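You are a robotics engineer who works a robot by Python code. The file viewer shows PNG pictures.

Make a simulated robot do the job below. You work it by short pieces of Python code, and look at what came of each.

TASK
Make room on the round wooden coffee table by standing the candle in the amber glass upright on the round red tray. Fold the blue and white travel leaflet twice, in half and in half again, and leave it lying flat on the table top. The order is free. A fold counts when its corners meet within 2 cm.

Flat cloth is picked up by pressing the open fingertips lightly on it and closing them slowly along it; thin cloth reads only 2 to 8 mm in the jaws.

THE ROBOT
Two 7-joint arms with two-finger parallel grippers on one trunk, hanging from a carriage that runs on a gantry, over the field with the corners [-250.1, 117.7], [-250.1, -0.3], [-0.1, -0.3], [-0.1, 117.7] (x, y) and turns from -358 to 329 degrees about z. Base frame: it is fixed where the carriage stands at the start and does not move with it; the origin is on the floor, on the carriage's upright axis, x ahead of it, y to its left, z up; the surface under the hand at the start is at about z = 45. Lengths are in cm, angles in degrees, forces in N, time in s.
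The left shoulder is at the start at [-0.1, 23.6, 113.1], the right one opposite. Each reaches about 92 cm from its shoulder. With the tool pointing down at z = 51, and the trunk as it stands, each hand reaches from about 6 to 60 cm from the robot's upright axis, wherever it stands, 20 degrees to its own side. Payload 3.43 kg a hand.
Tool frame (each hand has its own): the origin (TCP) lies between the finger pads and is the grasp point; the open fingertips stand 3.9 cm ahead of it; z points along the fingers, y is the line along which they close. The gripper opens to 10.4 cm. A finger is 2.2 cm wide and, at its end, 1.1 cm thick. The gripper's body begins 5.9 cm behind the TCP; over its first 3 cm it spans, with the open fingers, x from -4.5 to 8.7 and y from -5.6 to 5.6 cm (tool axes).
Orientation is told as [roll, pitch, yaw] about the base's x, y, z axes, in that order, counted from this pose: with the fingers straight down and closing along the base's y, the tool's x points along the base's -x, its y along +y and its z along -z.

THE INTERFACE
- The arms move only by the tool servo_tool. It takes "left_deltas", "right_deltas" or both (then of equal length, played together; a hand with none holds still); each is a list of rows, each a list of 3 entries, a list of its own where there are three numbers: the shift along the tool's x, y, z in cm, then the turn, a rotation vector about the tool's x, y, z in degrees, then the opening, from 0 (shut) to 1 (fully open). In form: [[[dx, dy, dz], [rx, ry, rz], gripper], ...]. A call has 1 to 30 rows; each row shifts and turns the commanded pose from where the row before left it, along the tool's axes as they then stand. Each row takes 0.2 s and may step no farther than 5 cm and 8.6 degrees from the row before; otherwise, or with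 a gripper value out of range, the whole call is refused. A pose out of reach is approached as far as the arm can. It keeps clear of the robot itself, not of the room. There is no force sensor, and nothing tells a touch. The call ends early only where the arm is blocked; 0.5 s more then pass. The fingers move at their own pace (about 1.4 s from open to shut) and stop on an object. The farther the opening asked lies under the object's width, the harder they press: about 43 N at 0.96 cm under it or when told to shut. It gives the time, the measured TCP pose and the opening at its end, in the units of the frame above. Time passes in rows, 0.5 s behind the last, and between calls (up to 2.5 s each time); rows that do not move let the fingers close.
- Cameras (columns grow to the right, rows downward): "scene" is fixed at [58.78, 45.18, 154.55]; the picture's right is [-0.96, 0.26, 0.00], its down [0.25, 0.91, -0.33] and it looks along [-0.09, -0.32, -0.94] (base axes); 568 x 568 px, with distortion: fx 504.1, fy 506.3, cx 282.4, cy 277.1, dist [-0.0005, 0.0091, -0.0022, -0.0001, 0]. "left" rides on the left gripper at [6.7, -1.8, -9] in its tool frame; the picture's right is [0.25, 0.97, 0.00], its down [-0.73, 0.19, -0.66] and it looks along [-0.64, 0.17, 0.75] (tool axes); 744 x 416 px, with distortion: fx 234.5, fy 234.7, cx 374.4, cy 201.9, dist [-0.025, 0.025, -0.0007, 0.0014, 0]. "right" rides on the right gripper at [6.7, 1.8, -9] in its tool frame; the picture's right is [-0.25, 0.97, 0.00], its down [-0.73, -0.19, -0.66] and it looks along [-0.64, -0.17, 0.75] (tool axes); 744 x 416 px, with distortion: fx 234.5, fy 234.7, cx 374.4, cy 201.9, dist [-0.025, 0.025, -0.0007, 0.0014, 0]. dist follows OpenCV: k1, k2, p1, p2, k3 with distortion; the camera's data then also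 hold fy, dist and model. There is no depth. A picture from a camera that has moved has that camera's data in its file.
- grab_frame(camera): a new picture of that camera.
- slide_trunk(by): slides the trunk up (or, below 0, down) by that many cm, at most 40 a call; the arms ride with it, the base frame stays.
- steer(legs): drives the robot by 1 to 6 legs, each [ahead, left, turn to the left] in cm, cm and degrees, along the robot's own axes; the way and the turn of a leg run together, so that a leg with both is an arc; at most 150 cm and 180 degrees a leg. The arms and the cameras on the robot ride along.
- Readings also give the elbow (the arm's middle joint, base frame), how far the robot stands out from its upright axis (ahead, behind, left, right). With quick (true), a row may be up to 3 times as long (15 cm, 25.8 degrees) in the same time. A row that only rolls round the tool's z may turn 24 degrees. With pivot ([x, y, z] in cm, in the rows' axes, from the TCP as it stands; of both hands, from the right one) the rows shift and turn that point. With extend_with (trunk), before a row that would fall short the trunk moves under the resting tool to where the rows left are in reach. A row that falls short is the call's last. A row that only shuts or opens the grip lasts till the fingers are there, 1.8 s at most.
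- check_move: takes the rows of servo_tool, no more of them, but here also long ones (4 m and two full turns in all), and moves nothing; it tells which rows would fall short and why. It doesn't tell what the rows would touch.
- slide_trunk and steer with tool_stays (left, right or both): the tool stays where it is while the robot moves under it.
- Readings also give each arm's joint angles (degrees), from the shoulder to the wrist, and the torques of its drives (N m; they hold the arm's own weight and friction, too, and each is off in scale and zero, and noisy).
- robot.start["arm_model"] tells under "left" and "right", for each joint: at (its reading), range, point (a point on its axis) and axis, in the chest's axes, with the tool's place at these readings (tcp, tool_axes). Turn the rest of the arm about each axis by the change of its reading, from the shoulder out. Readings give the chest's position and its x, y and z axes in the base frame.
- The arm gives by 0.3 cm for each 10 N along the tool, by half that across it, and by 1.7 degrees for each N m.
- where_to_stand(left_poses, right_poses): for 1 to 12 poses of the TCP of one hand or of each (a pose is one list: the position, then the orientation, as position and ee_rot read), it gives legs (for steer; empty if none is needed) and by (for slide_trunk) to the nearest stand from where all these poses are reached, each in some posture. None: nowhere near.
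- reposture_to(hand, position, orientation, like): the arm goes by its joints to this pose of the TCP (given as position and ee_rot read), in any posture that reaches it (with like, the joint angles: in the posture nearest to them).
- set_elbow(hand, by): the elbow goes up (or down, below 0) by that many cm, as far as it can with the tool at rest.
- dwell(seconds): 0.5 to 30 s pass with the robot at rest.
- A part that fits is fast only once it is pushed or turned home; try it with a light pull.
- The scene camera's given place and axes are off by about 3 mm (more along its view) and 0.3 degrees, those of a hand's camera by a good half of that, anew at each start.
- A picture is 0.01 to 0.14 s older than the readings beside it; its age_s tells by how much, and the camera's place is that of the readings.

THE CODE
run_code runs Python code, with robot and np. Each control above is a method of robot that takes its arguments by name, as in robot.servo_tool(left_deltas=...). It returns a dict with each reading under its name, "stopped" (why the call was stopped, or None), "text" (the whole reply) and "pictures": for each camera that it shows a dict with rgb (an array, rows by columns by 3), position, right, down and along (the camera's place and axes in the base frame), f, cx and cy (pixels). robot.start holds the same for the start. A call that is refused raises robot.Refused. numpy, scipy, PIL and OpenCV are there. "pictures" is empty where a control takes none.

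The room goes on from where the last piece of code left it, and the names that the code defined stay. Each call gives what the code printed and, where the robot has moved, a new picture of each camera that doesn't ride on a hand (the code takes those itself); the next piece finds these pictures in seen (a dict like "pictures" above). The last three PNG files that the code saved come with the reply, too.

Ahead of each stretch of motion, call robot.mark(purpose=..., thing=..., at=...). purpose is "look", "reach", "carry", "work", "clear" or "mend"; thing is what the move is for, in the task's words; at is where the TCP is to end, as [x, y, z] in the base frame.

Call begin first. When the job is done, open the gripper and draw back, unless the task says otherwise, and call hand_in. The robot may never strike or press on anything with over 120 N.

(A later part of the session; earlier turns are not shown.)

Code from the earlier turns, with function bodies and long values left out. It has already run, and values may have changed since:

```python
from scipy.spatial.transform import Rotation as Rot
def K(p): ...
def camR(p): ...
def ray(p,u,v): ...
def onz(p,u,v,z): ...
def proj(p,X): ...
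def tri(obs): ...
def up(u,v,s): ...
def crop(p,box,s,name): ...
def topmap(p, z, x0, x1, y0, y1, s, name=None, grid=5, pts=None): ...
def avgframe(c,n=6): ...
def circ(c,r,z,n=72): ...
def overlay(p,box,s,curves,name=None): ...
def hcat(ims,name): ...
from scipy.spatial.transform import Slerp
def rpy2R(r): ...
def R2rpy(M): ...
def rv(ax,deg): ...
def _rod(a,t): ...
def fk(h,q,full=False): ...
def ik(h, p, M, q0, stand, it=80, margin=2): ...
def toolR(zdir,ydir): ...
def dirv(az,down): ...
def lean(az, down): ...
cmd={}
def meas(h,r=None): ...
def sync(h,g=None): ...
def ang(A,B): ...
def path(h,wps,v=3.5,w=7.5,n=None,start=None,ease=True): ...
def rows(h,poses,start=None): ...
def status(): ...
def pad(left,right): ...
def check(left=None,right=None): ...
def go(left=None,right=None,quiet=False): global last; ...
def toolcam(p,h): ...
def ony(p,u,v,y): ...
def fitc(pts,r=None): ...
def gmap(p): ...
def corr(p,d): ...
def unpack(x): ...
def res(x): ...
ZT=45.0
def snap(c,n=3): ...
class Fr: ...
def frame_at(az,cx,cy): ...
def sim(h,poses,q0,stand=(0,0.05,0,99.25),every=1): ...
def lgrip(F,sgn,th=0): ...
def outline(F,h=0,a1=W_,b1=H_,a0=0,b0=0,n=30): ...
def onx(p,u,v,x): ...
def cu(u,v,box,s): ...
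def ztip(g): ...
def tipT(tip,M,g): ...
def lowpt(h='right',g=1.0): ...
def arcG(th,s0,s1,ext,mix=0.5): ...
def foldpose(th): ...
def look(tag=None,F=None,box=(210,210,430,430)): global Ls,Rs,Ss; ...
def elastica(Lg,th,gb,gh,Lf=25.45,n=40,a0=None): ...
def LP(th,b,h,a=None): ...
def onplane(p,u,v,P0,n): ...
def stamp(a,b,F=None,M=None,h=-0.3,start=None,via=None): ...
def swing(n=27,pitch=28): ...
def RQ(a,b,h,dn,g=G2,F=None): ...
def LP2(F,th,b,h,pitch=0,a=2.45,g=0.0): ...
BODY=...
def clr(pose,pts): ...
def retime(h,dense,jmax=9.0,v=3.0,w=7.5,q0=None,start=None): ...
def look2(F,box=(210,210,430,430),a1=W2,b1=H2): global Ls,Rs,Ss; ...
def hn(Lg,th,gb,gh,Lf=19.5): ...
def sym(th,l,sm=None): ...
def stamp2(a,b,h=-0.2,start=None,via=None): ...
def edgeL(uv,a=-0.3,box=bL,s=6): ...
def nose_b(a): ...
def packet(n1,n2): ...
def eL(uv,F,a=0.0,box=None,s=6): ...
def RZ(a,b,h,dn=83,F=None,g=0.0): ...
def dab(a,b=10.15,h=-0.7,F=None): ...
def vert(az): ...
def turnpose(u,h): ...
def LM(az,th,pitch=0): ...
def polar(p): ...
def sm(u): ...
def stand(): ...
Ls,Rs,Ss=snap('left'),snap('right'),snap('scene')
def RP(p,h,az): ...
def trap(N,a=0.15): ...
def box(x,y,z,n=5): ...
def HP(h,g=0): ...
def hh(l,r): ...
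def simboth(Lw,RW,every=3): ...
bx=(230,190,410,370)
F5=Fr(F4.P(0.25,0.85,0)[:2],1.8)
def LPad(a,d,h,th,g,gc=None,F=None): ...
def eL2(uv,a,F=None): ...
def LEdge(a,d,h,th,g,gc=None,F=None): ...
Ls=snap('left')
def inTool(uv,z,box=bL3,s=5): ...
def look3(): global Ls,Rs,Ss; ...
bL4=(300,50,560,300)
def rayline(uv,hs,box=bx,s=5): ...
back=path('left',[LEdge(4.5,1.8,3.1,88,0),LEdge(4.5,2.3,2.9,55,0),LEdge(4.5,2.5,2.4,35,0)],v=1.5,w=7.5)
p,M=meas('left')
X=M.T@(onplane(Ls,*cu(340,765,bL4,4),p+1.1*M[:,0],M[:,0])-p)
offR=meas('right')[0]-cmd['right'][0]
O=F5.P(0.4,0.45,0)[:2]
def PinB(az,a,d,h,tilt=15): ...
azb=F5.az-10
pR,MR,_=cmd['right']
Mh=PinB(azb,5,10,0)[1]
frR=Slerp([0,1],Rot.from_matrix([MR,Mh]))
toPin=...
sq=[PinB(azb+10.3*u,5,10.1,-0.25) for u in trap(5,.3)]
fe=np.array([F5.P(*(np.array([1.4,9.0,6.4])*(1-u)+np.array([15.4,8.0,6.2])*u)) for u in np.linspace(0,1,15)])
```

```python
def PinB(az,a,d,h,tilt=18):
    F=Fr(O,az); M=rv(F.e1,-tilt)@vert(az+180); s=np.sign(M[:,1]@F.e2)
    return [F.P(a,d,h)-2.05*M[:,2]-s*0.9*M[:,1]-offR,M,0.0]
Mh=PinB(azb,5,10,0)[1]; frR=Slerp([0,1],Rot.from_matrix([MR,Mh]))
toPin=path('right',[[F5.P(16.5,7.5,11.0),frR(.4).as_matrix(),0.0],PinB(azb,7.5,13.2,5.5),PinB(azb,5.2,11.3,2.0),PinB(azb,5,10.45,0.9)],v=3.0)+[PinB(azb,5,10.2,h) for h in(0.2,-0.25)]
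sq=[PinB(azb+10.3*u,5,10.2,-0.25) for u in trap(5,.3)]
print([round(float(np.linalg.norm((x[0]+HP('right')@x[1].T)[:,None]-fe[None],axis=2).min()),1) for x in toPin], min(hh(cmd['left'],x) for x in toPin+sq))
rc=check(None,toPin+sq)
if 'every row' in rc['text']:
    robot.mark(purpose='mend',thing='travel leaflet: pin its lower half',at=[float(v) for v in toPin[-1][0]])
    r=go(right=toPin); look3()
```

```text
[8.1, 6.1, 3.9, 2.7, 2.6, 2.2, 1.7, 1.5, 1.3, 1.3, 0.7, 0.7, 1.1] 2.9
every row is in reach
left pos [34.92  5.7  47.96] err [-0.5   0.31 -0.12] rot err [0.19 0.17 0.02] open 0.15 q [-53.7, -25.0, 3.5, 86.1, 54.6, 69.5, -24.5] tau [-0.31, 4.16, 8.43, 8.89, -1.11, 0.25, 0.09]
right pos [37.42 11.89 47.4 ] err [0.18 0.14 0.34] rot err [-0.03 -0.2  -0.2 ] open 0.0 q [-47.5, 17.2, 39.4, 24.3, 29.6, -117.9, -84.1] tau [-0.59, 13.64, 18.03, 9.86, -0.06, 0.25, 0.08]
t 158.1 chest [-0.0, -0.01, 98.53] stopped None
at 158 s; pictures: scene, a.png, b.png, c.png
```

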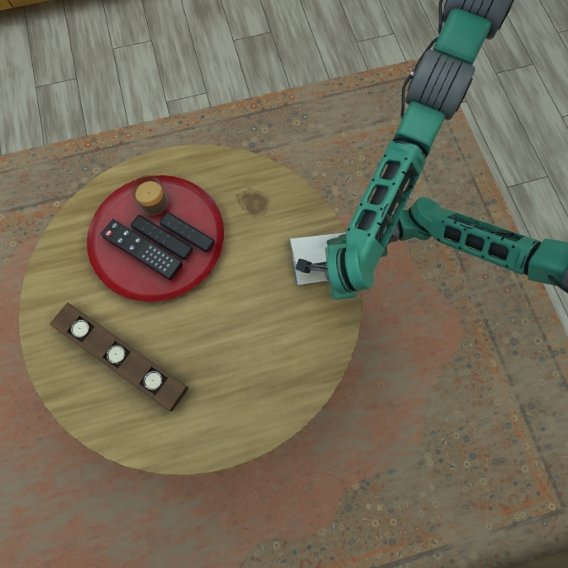

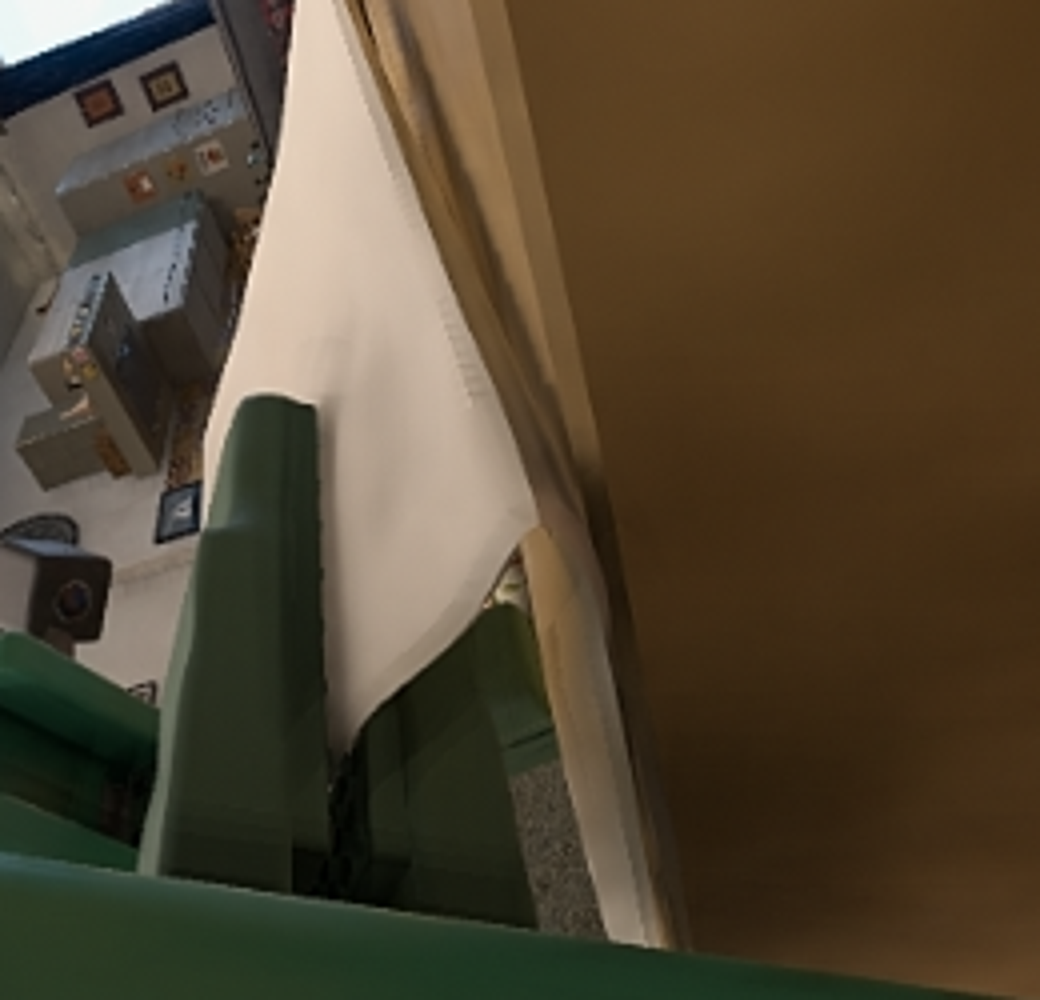

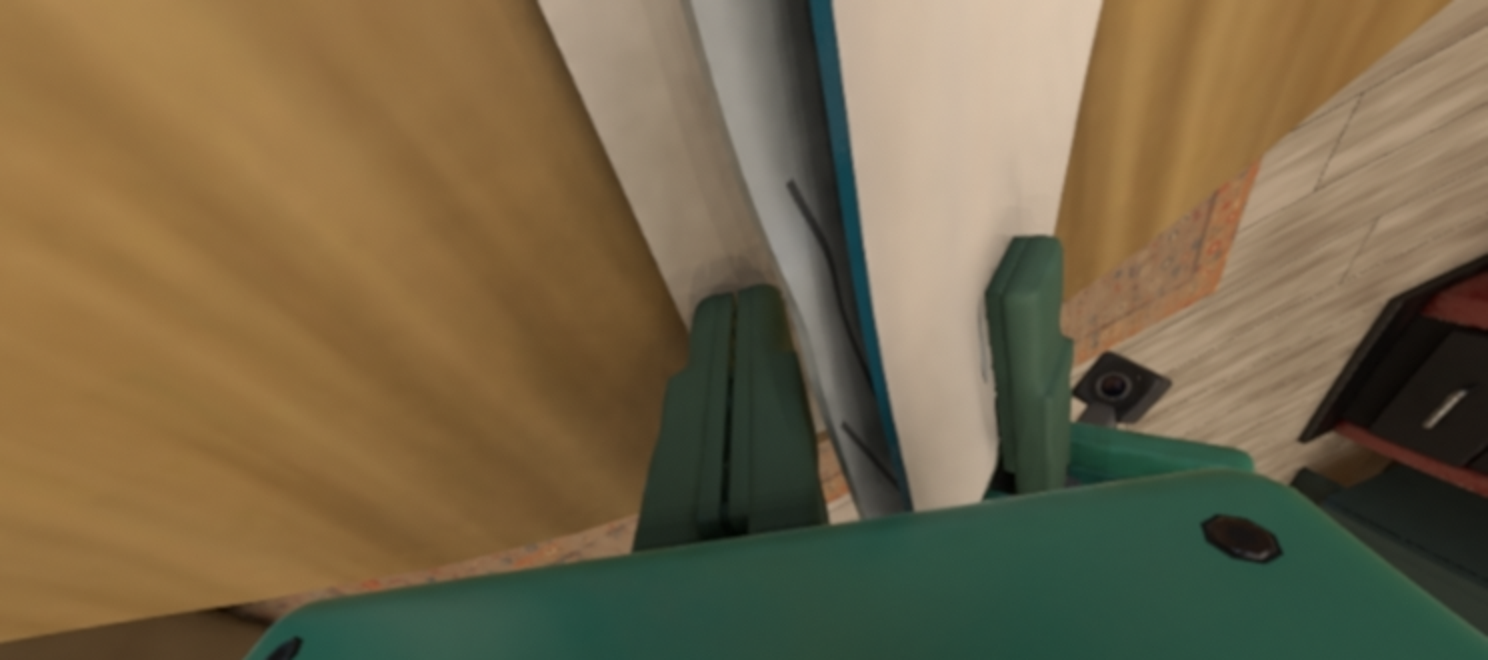

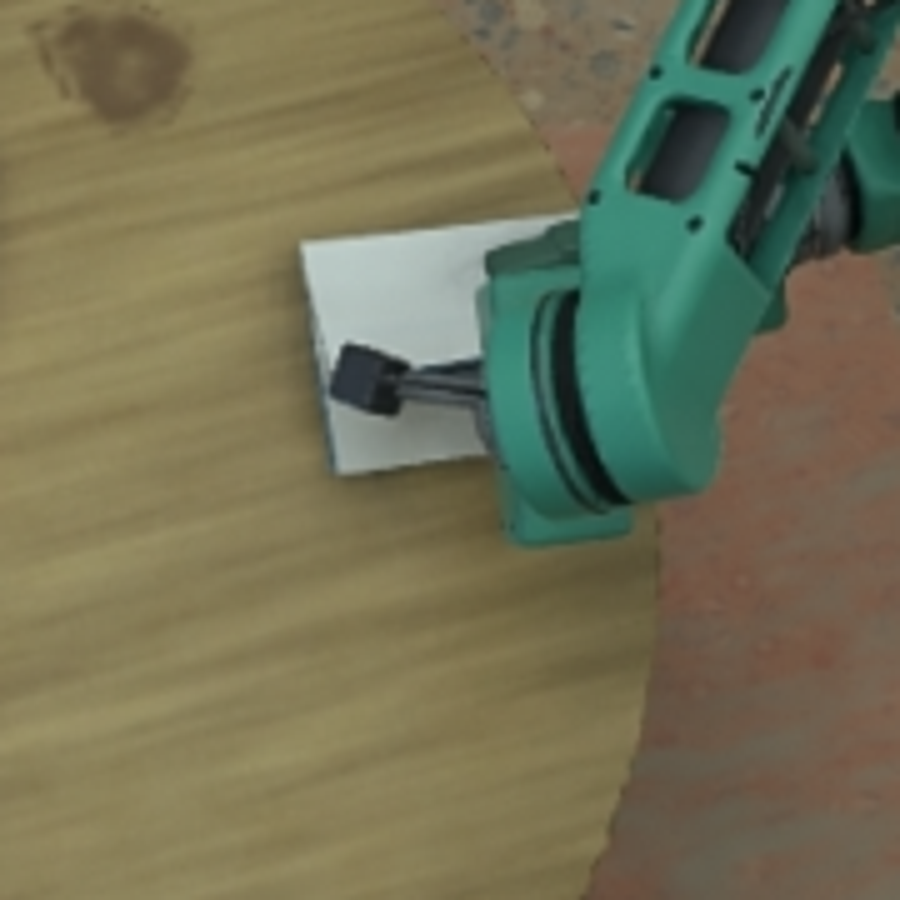

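```python
p,M,g=cmd['left']; Lo=[p,M,0.12]
robot.mark(purpose='mend',thing='travel leaflet: square it up to the left fingers',at=[float(v) for v in sq[-1][0]])
r=go(left=[Lo]*8,right=[cmd['right']]*3+sq); look3()
```

```text
left pos [35.14  5.58 47.91] err [-0.28  0.19 -0.17] rot err [0.19 0.17 0.02] open 1.29 q [-53.7, -25.0, 3.5, 86.0, 54.7, 69.5, -24.5] tau [-0.61, 3.67, 8.4, 9.21, -1.06, 0.37, 0.04]
right pos [35.94 12.87 47.39] err [0.44 0.12 0.33] rot err [ 0.02 -0.5  -0.1 ] open 0.0 q [-50.4, 13.3, 41.1, 28.0, 27.4, -117.6, -91.8] tau [-1.1, 12.81, 15.87, 9.33, 0.46, 0.19, 0.13]
t 160.7 chest [-0.08, 0.01, 98.55] stopped None
at 161 s; pictures: scene, a.png, b.png, c.png
```

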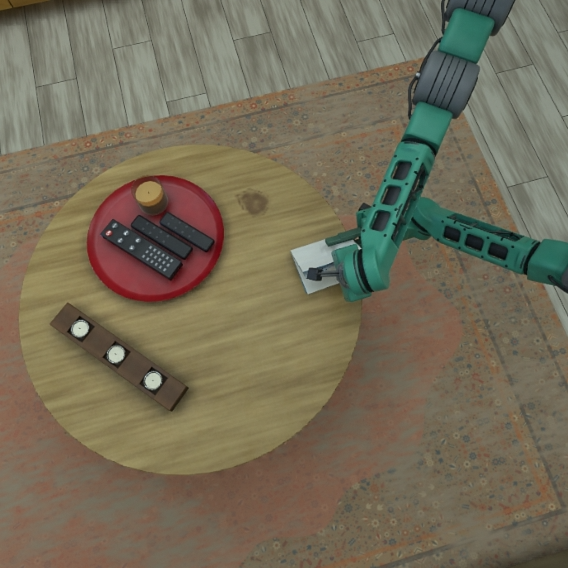

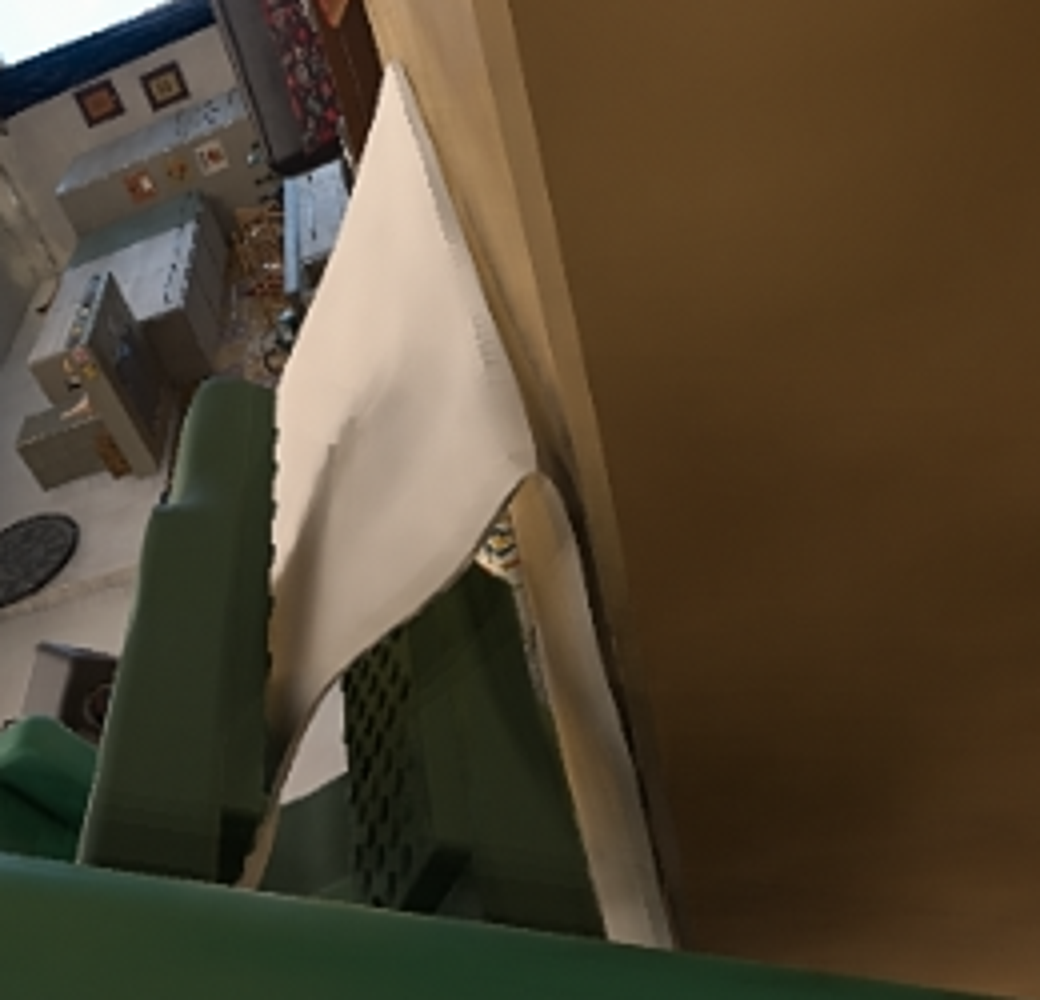

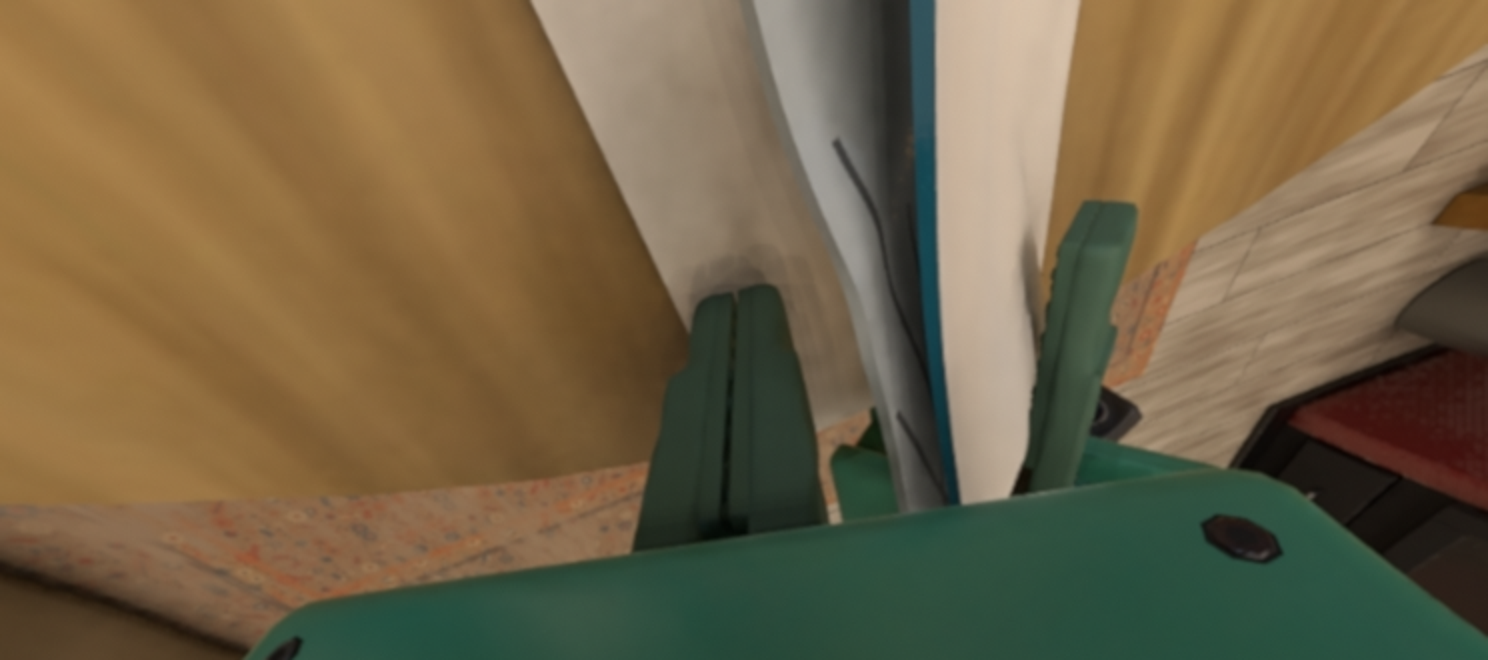

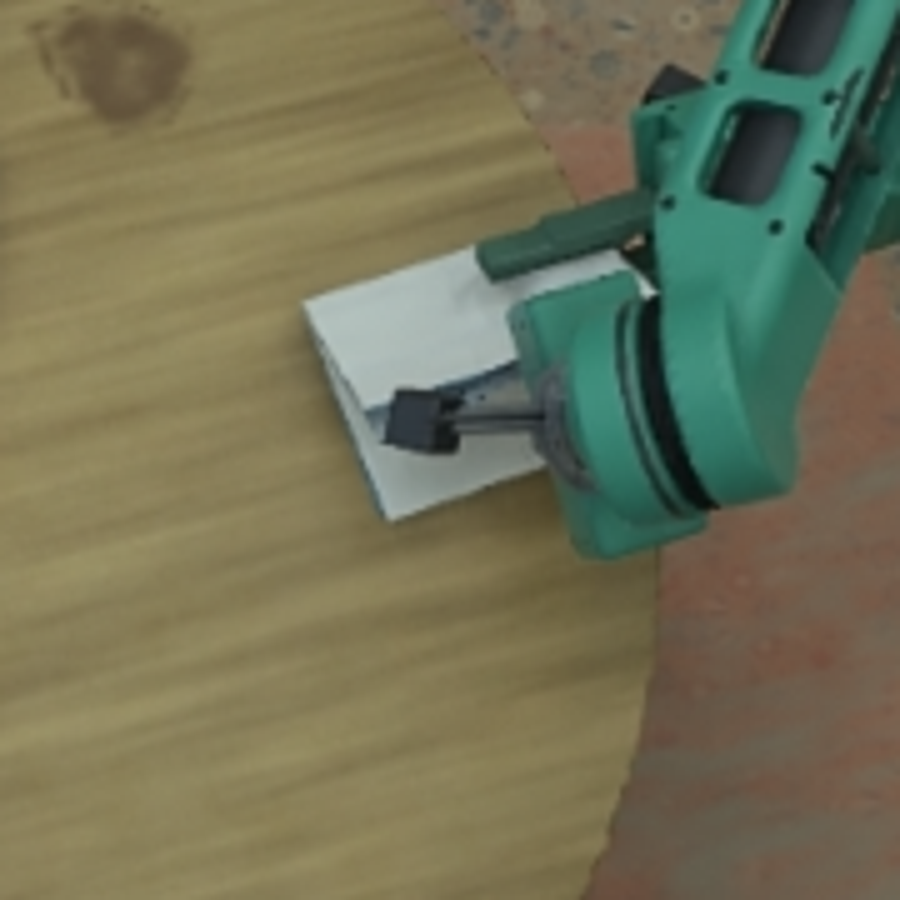

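```python
p,M=meas('left')
Xa=onz(Ss,*cu(303,303,bx,5),ZT+0.3); print('apex far',F5.loc(Xa),'apex at',F5.loc(onz(Ss,*cu(472,246,bx,5),ZT+0.4)),'bottom far corner',F5.loc(onz(Ss,*cu(391,521,bx,5),ZT+0.3)))
X,e=tri([(Ss,*cu(303,303,bx,5)),(Ls,*cu(393,63,bL4,4))]); print('apex far tri',F5.loc(X),e,M.T@(X-p))
for a_ in (0.5,):
    for uv in [(530,473),(480,550),(430,605),(335,680),(290,750),(245,885),(575,530),(610,680),(665,930)]:
        Y=F5.loc(onplane(Ls,*cu(*uv,bL4,4),F5.P(a_,0),F5.e1)); print(uv,Y,M.T@(F5.P(*Y)-p))
print('tcp',F5.loc(p))
```

```text
apex far [14.7   0.73  0.3 ] apex at [6.24 0.4  0.4 ] bottom far corner [14.09 12.04  0.3 ]
apex far tri [14.66  0.7   0.11] [0.04, 0.04] [ 3.77  0.74 10.17]
(530, 473) [0.5  0.4  0.19] [ 3.98  0.53 -4.  ]
(480, 550) [0.5  0.91 0.65] [ 3.3   0.45 -4.  ]
(430, 605) [0.5  1.28 1.12] [ 2.73  0.28 -4.  ]
(335, 680) [0.5  1.77 2.04] [ 1.8  -0.18 -4.  ]
(290, 750) [0.5  2.44 2.68] [ 0.88 -0.32 -4.  ]
(245, 885) [0.5  4.21 3.84] [-1.23 -0.25 -4.01]
(575, 530) [ 0.5   0.97 -0.01] [ 3.63  1.02 -4.  ]
(610, 680) [ 0.5   2.55 -0.02] [ 2.34  1.94 -4.  ]
(665, 930) [ 0.5   6.59 -0.01] [-0.96  4.27 -4.  ]
tcp [4.5  3.35 2.91]
at 161 s; pictures: none, as the robot has not moved
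```

```python
offL=np.array([-0.3,0.2,-0.1])
p,M,g=cmd['left']; p1=p+0.2*M[:,0]
def Bd(psi,th,s=2.3,d0=0.45,so=0.55):
    c=np.radians(psi); t=np.radians(th); return LEdge(4.5,d0+s*np.cos(c)+so*np.cos(t),0.2+s*np.sin(c)+so*np.sin(t),th,0)
cl=[[p1,M,0.12],[p1,M,0.0]]
pull=path('left',[Bd(60,28),Bd(80,16),Bd(100,5),Bd(115,-3)],v=0.6,w=5,start=cl[-1])
print(len(pull),[clr(x,BODY) for x in pull],[clr(x,box((-1.1,1.1),(-1.4,1.4),(-5.5,2.05),3)) for x in pull],[hh(x,cmd['right']) for x in pull])
robot.mark(purpose='mend',thing='travel leaflet: overbend the flap next to the fold so it stays down',at=[float(v) for v in pull[-1][0]])
r=go(left=cl+pull); look3(); overlay(Ls,(280,0,560,300),4,[],'a.png')
```

```text
11 [1.1, 1.1, 1.1, 1.1, 1.2, 1.2, 1.2, 1.1, 1.1, 1.1, 1.1] [1.2, 1.3, 1.3, 1.3, 1.4, 1.4, 1.3, 1.2, 1.1, 0.9, 0.8] [3.0, 2.8, 2.7, 2.6, 2.7, 2.5, 2.4, 2.4, 2.5, 2.7, 2.8]
left pos [35.29  3.43 47.06] err [-0.22  0.27 -0.24] rot err [0.19 0.21 0.09] open 0.18 q [-56.6, -20.4, 2.2, 82.5, 55.0, 72.9, 12.0] tau [-0.92, 5.42, 8.92, 9.07, -1.16, -0.1, 0.02]
right pos [35.92 12.89 47.39] err [0.42 0.14 0.33] rot err [ 0.11 -0.4  -0.1 ] open 0.0 q [-50.4, 13.3, 41.1, 27.9, 27.5, -117.7, -91.7] tau [-1.03, 12.49, 16.82, 9.31, 0.65, 0.43, -0.04]
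t 168.6 chest [-0.08, 0.04, 98.55] stopped None
at 169 s; pictures: scene, b.png, c.png, a.png
```

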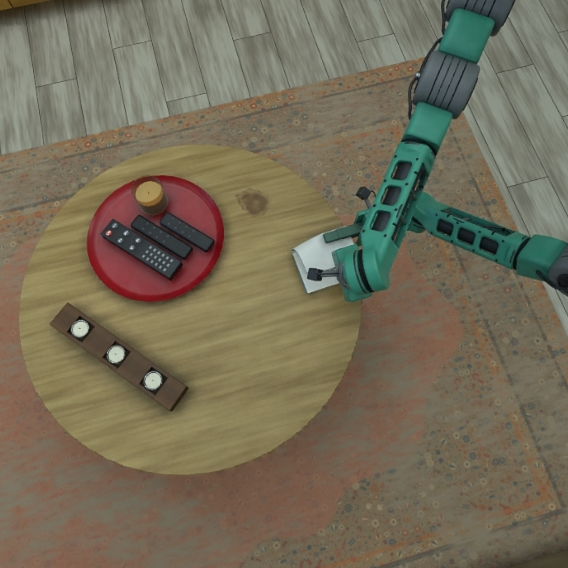

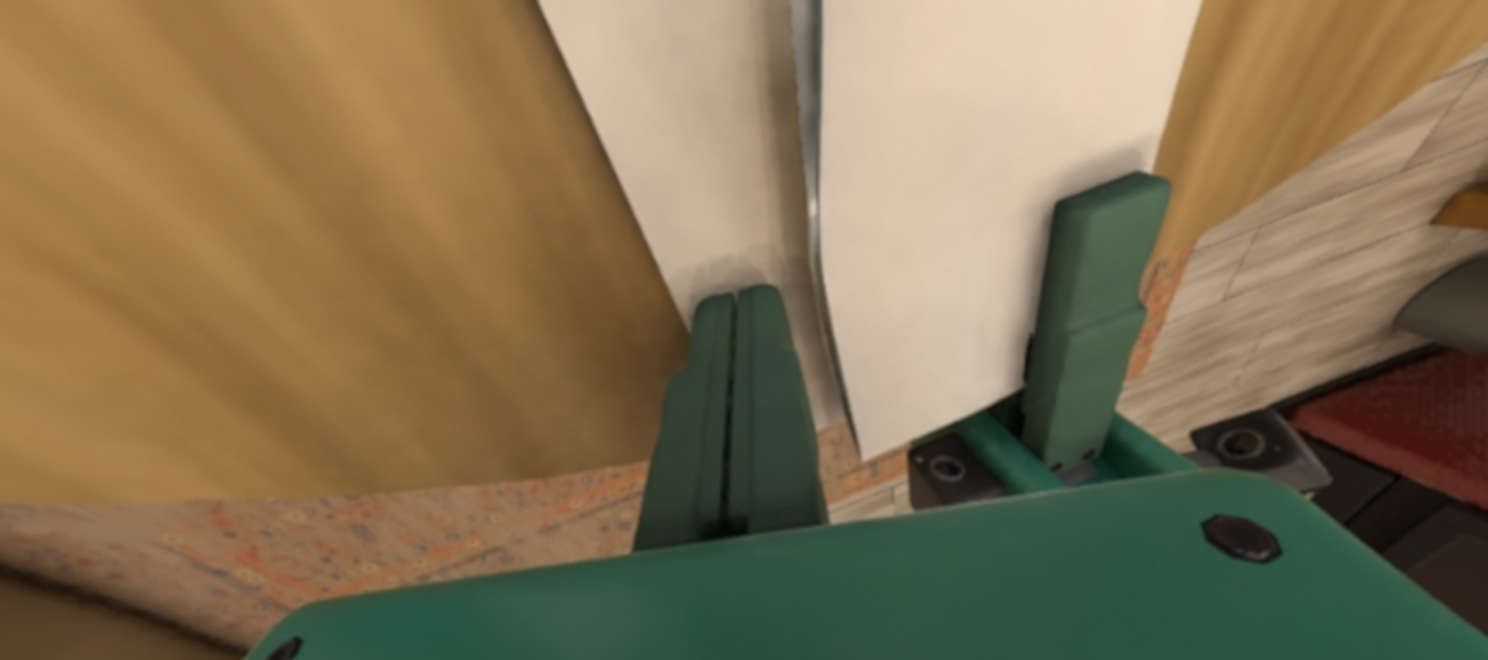

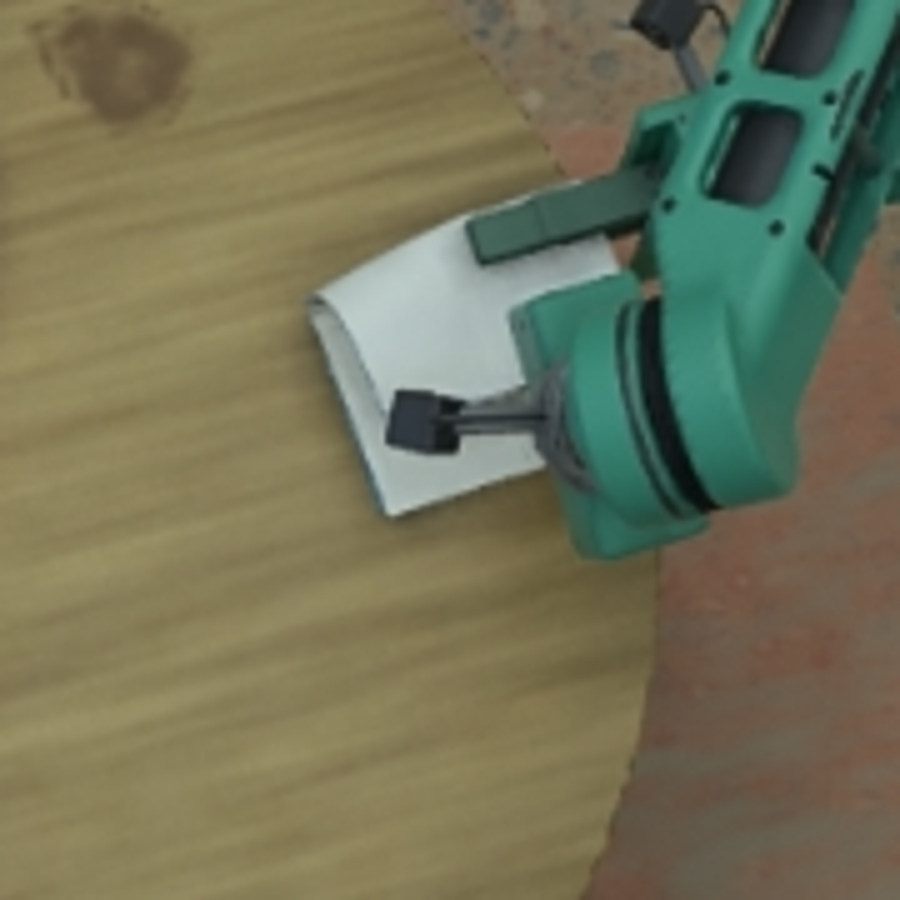

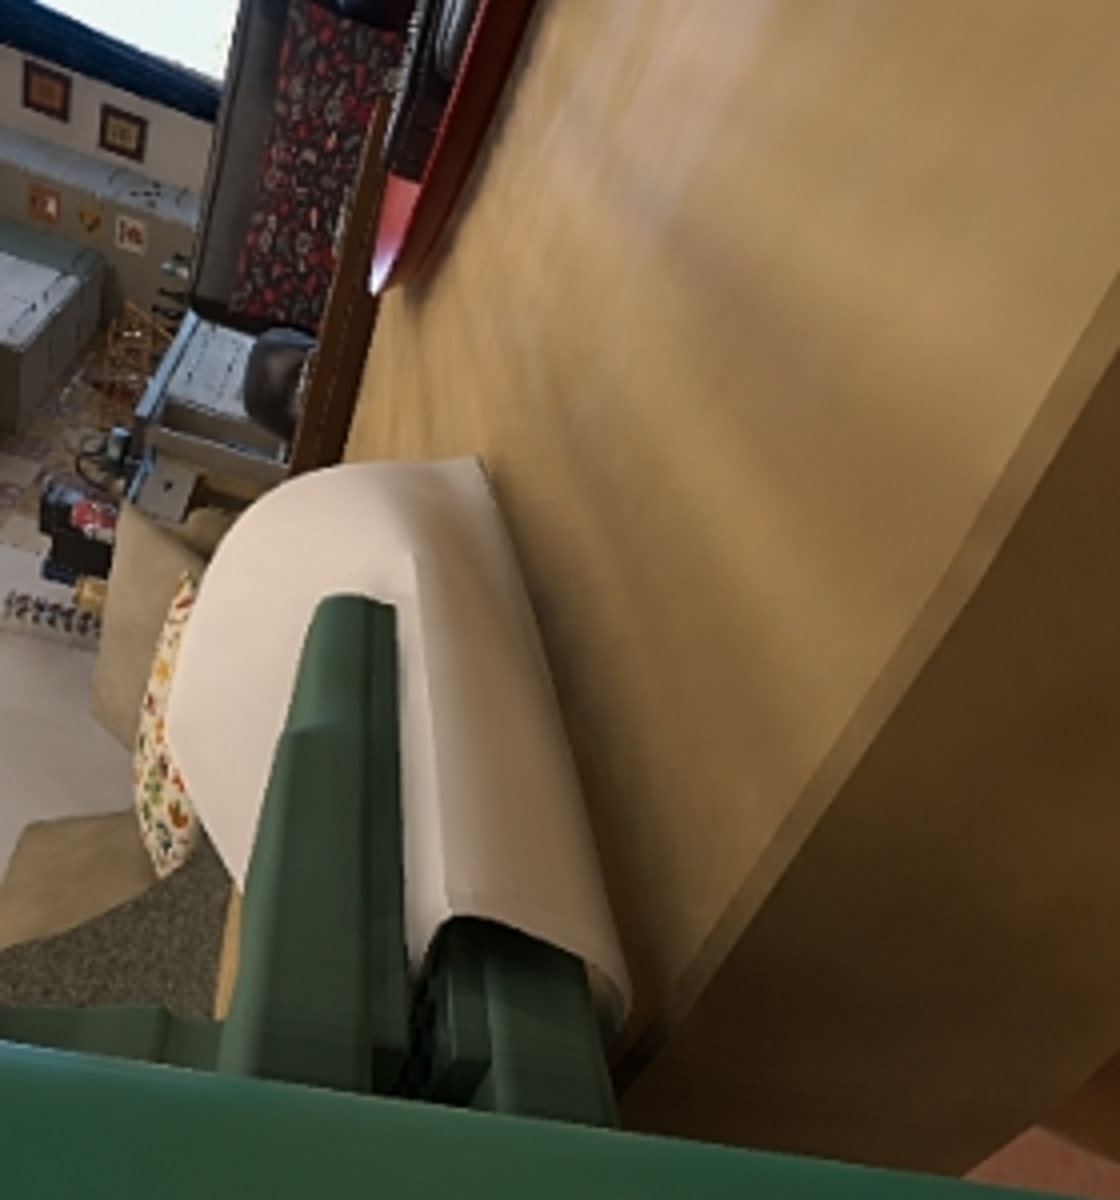

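```python
bL5=(280,0,560,300); p,M=meas('left')
X=M.T@(onplane(Ls,*cu(416,975,bL5,4),p+1.1*M[:,0],M[:,0])-p); print('spine at pad edge',X)
for z in (-4.1,):
    P_=[inTool(uv,z,bL5,4) for uv in [(416,975),(452,916),(490,920),(540,937),(585,957),(618,980),(631,1005),(620,1035)]]
    for a,b in zip(P_[:-1],P_[1:]): print(b,F5.loc(p+M@b),'dir',np.degrees(np.arctan2(b[1]-a[1],b[0]-a[0])).round(),'len',np.linalg.norm(b-a).round(2))
overlay(Ls,(360,190,470,290),10,[],'a.png')
```

```text
spine at pad edge [ 1.1  -0.11 -4.26]
[ 1.69  0.02 -4.1 ] [ 0.49 -0.5   2.14] dir 5.0 len 0.78
[ 1.72  0.32 -4.1 ] [ 0.49 -0.55  1.84] dir 84.0 len 0.31
[ 1.63  0.78 -4.1 ] [ 0.49 -0.48  1.38] dir 101.0 len 0.46
[ 1.49  1.23 -4.1 ] [ 0.49 -0.36  0.92] dir 107.0 len 0.47
[ 1.28  1.61 -4.1 ] [ 0.48 -0.18  0.52] dir 118.0 len 0.44
[ 1.    1.87 -4.1 ] [0.48 0.1  0.26] dir 139.0 len 0.38
[ 0.57  1.96 -4.1 ] [0.48 0.52 0.15] dir 168.0 len 0.44
at 169 s; pictures: a.png
```

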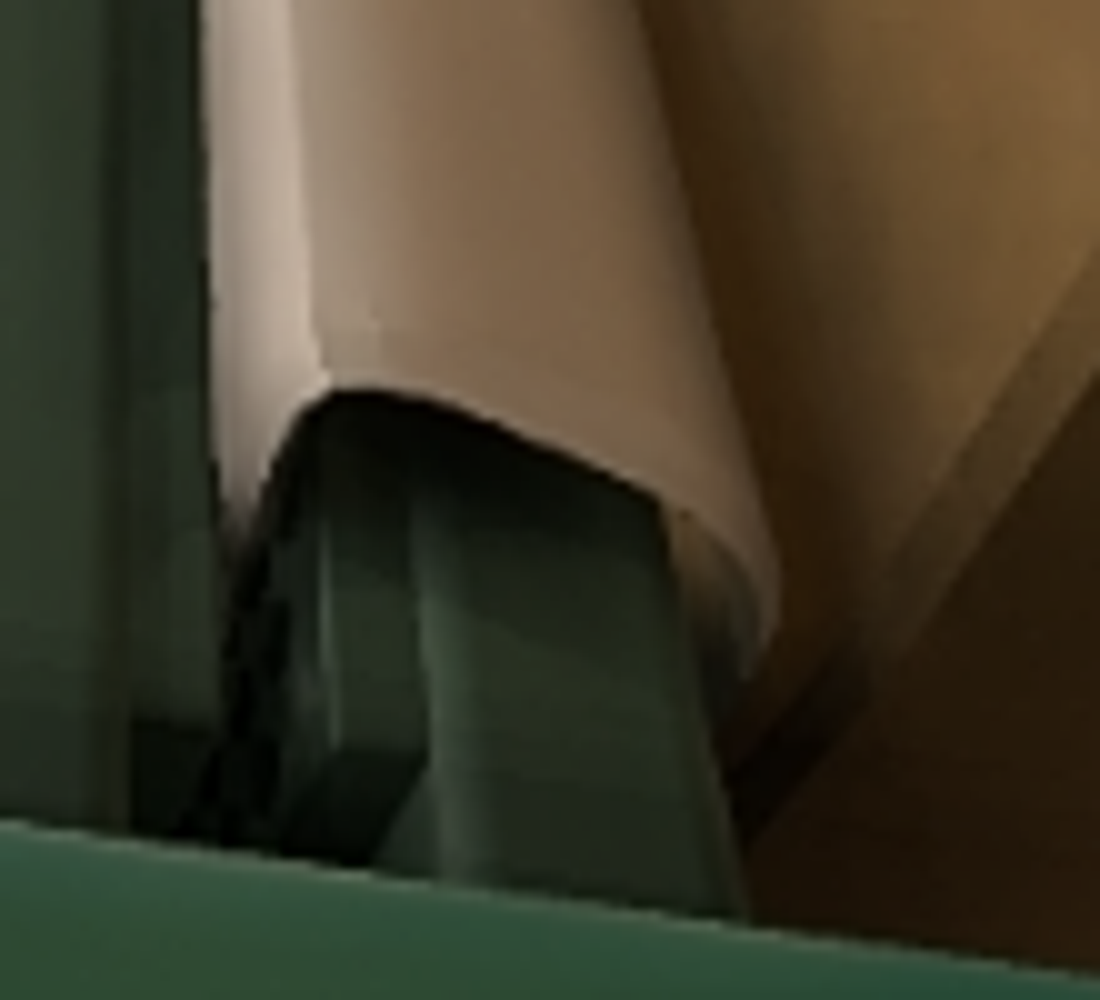

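```python
offR=np.array([0.25,0.0,-0.08]); azc=F5.az+0.3
pR,MR,_=cmd['right']; Mv=vert(F5.az+180); frR=Slerp([0,1],Rot.from_matrix([MR,Mv]))
away=path('right',[[pR-1.8*MR[:,2],MR,0.0],[F5.P(8.5,10.0,7.3),frR(.3).as_matrix(),0.0],[F5.P(14.5,3.0,8.6),frR(.85).as_matrix(),0.0],[F5.P(16.0,-2.5,7.0),Mv,0.0]],v=3.0)
print([hh(cmd['left'],x) for x in away]); simboth(None,away,3)
robot.mark(purpose='mend',thing='travel leaflet: let go of the lower half, go to the far end of the fold',at=[float(v) for v in away[-1][0]])
r=go(right=away); look3(); overlay(Ls,(280,0,560,300),4,[],'a.png')
```

```text
[3.4, 5.2, 6.6, 6.2, 5.8, 6.3, 7.3, 7.8, 8.1, 8.2]
0 [35.5  3.2 47.3] [-56. -20.   2.  82.  55.  72.  12.] dq 1.0 | [35.5 13.1 47.8] [ -51.   12.   42.   28.   29. -119.  -91.] dq 1.0 ik 0.01 ang 0.0 clr 1.1 hh 3.4
3 [35.5  3.2 47.3] [-56. -20.   2.  82.  55.  72.  12.] dq 0.0 | [40.  11.7 52.7] [ -44.   10.   48.   33.   33. -121.  -96.] dq 4.0 ik 0.0 ang 2.8 clr 1.1 hh 6.2
6 [35.5  3.2 47.3] [-56. -20.   2.  82.  55.  72.  12.] dq 0.0 | [45.2  5.4 53.6] [ -33.    4.   51.   40.   37. -117. -109.] dq 4.0 ik 0.0 ang 2.7 clr 1.1 hh 7.3
9 [35.5  3.2 47.3] [-56. -20.   2.  82.  55.  72.  12.] dq 0.0 | [46.8  0.1 52. ] [ -27.   -1.   51.   43.   38. -115. -117.] dq 1.0 ik 0.01 ang 0.4 clr 1.1 hh 8.2
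left pos [35.11  3.31 47.11] err [-0.4   0.15 -0.19] rot err [ 0.09  0.2  -0.01] open 0.18 q [-56.6, -20.5, 2.2, 82.6, 55.0, 72.8, 12.0] tau [-0.61, 4.55, 8.05, 8.21, -0.9, 0.27, 0.01]
right pos [46.99  0.09 51.99] err [ 0.18 -0.01 -0.01] rot err [-0.19 -0.21 -0.1 ] open 0.0 q [-26.7, 0.1, 50.4, 42.7, 37.4, -114.0, -117.4] tau [-0.09, 13.93, 21.23, 13.35, -0.06, 0.04, 0.04]
t 171.0 chest [-0.2, -0.09, 98.64] stopped None
at 171 s; pictures: scene, b.png, c.png, a.png
```

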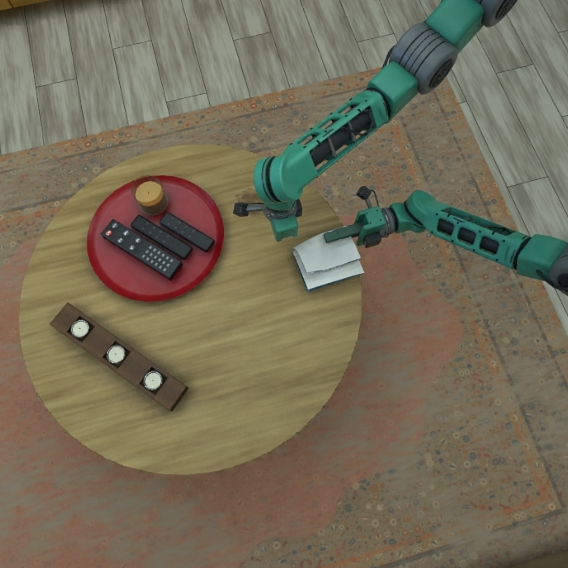

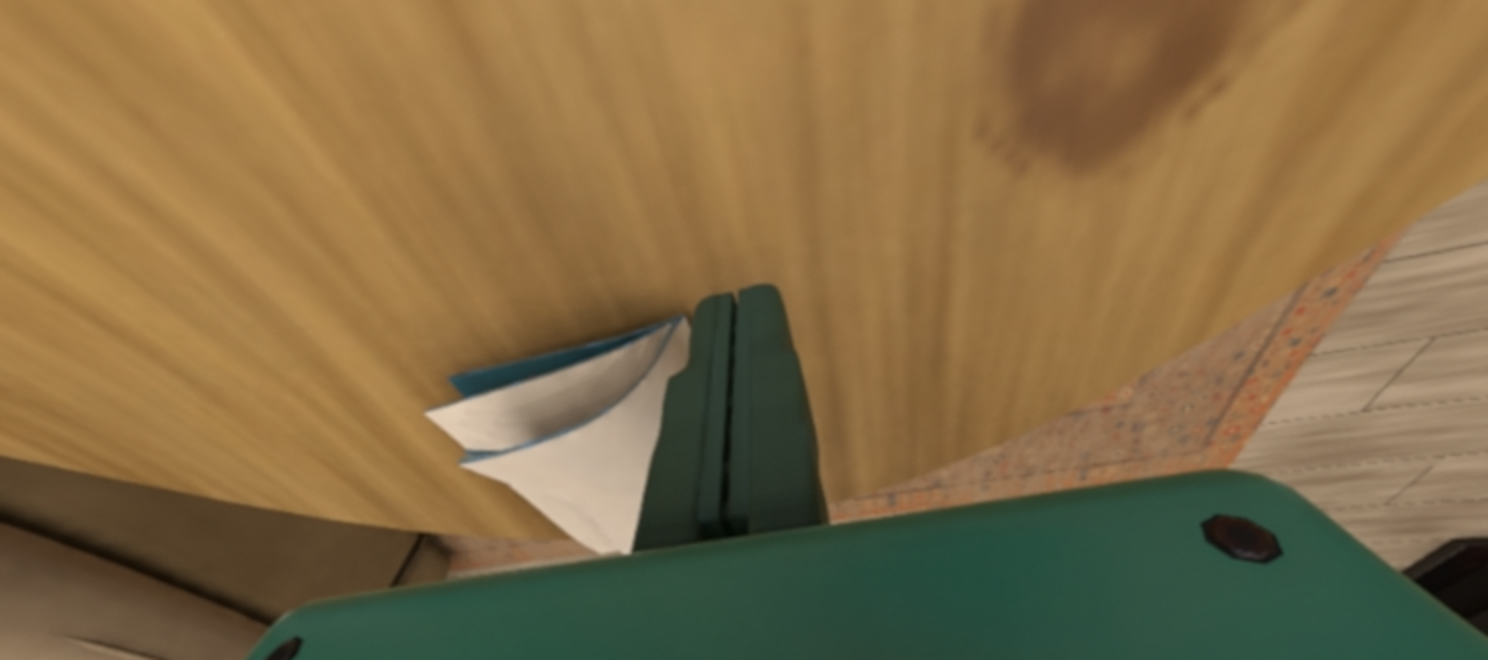

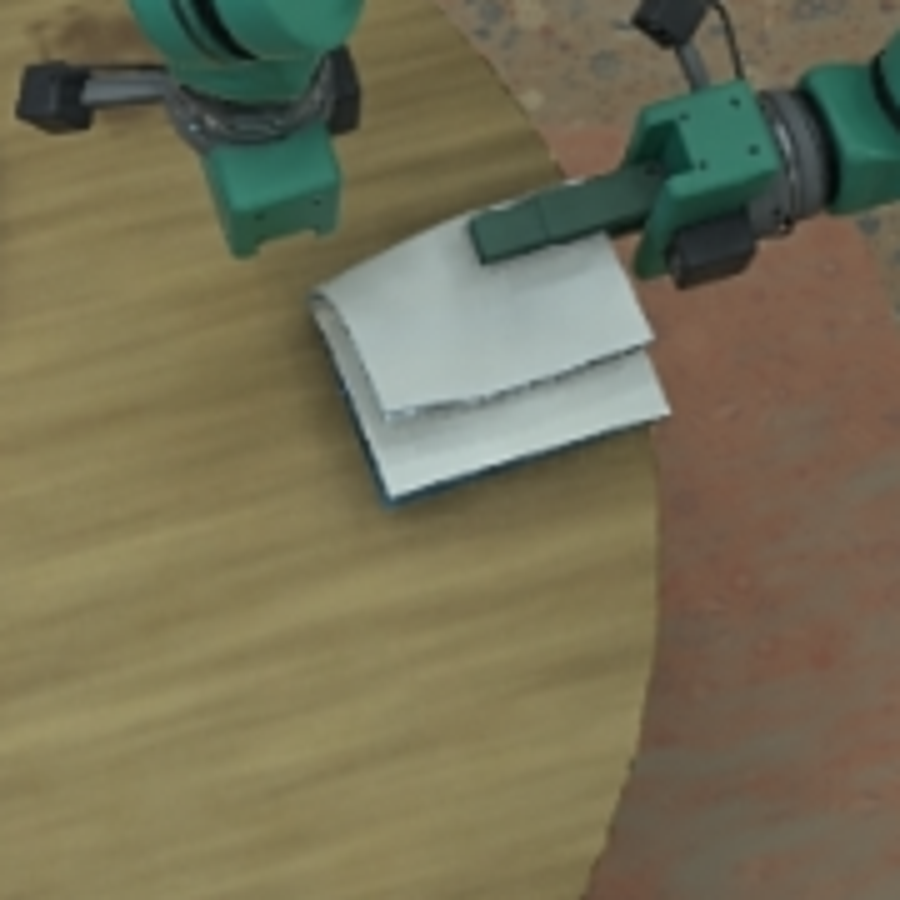

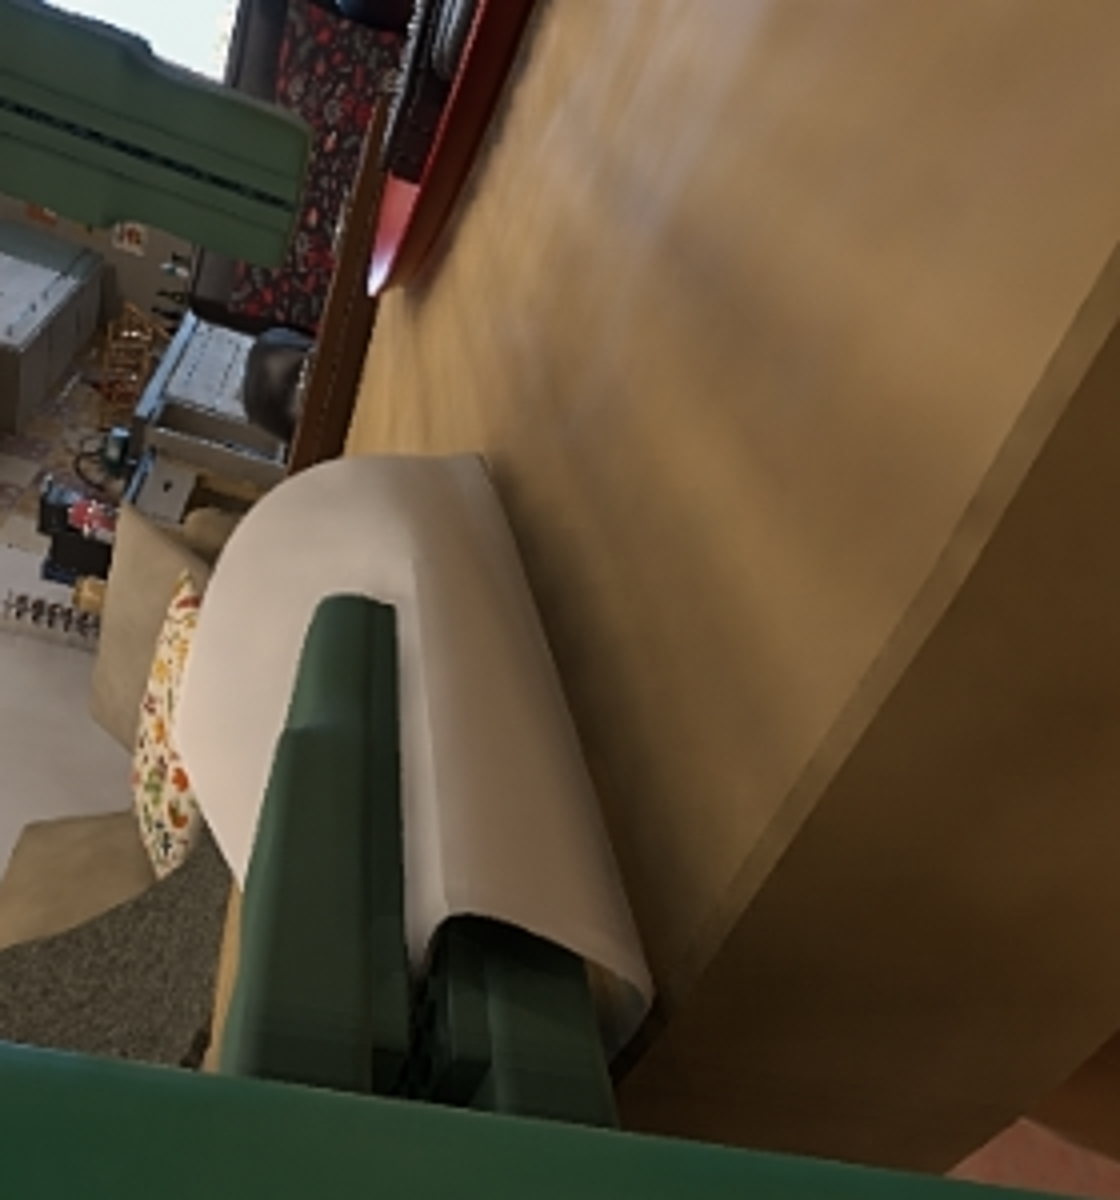

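```python
offL=np.array([-0.35,0.15,-0.1])
rel=path('left',[LEdge(4.5,0.5,2.75,-1,0),LEdge(4.5,1.4,2.75,0,0),LEdge(4.5,2.3,2.15,0,0)],v=0.7,w=5)
robot.mark(purpose='mend',thing='travel leaflet: bring the flap back over the lower half',at=[float(v) for v in rel[-1][0]])
r=go(left=rel); look3(); overlay(Ls,(280,0,560,300),4,[],'a.png')
```

```text
left pos [35.15  5.75 47.09] err [-0.33  0.27 -0.16] rot err [ 0.2  -0.09  0.1 ] open 0.18 q [-53.4, -23.4, 2.1, 84.6, 53.5, 69.8, 12.0] tau [-0.32, 4.19, 8.29, 8.51, -1.06, 0.19, 0.09]
right pos [47.09  0.2  51.93] err [ 0.28  0.1  -0.07] rot err [-0.29 -0.21 -0.1 ] open 0.0 q [-26.8, 0.1, 50.4, 42.7, 37.3, -114.0, -117.3] tau [0.01, 13.76, 21.22, 12.94, -0.01, -0.05, 0.05]
t 172.4 chest [-0.2, -0.05, 98.64] stopped None
at 173 s; pictures: scene, b.png, c.png, a.png
```

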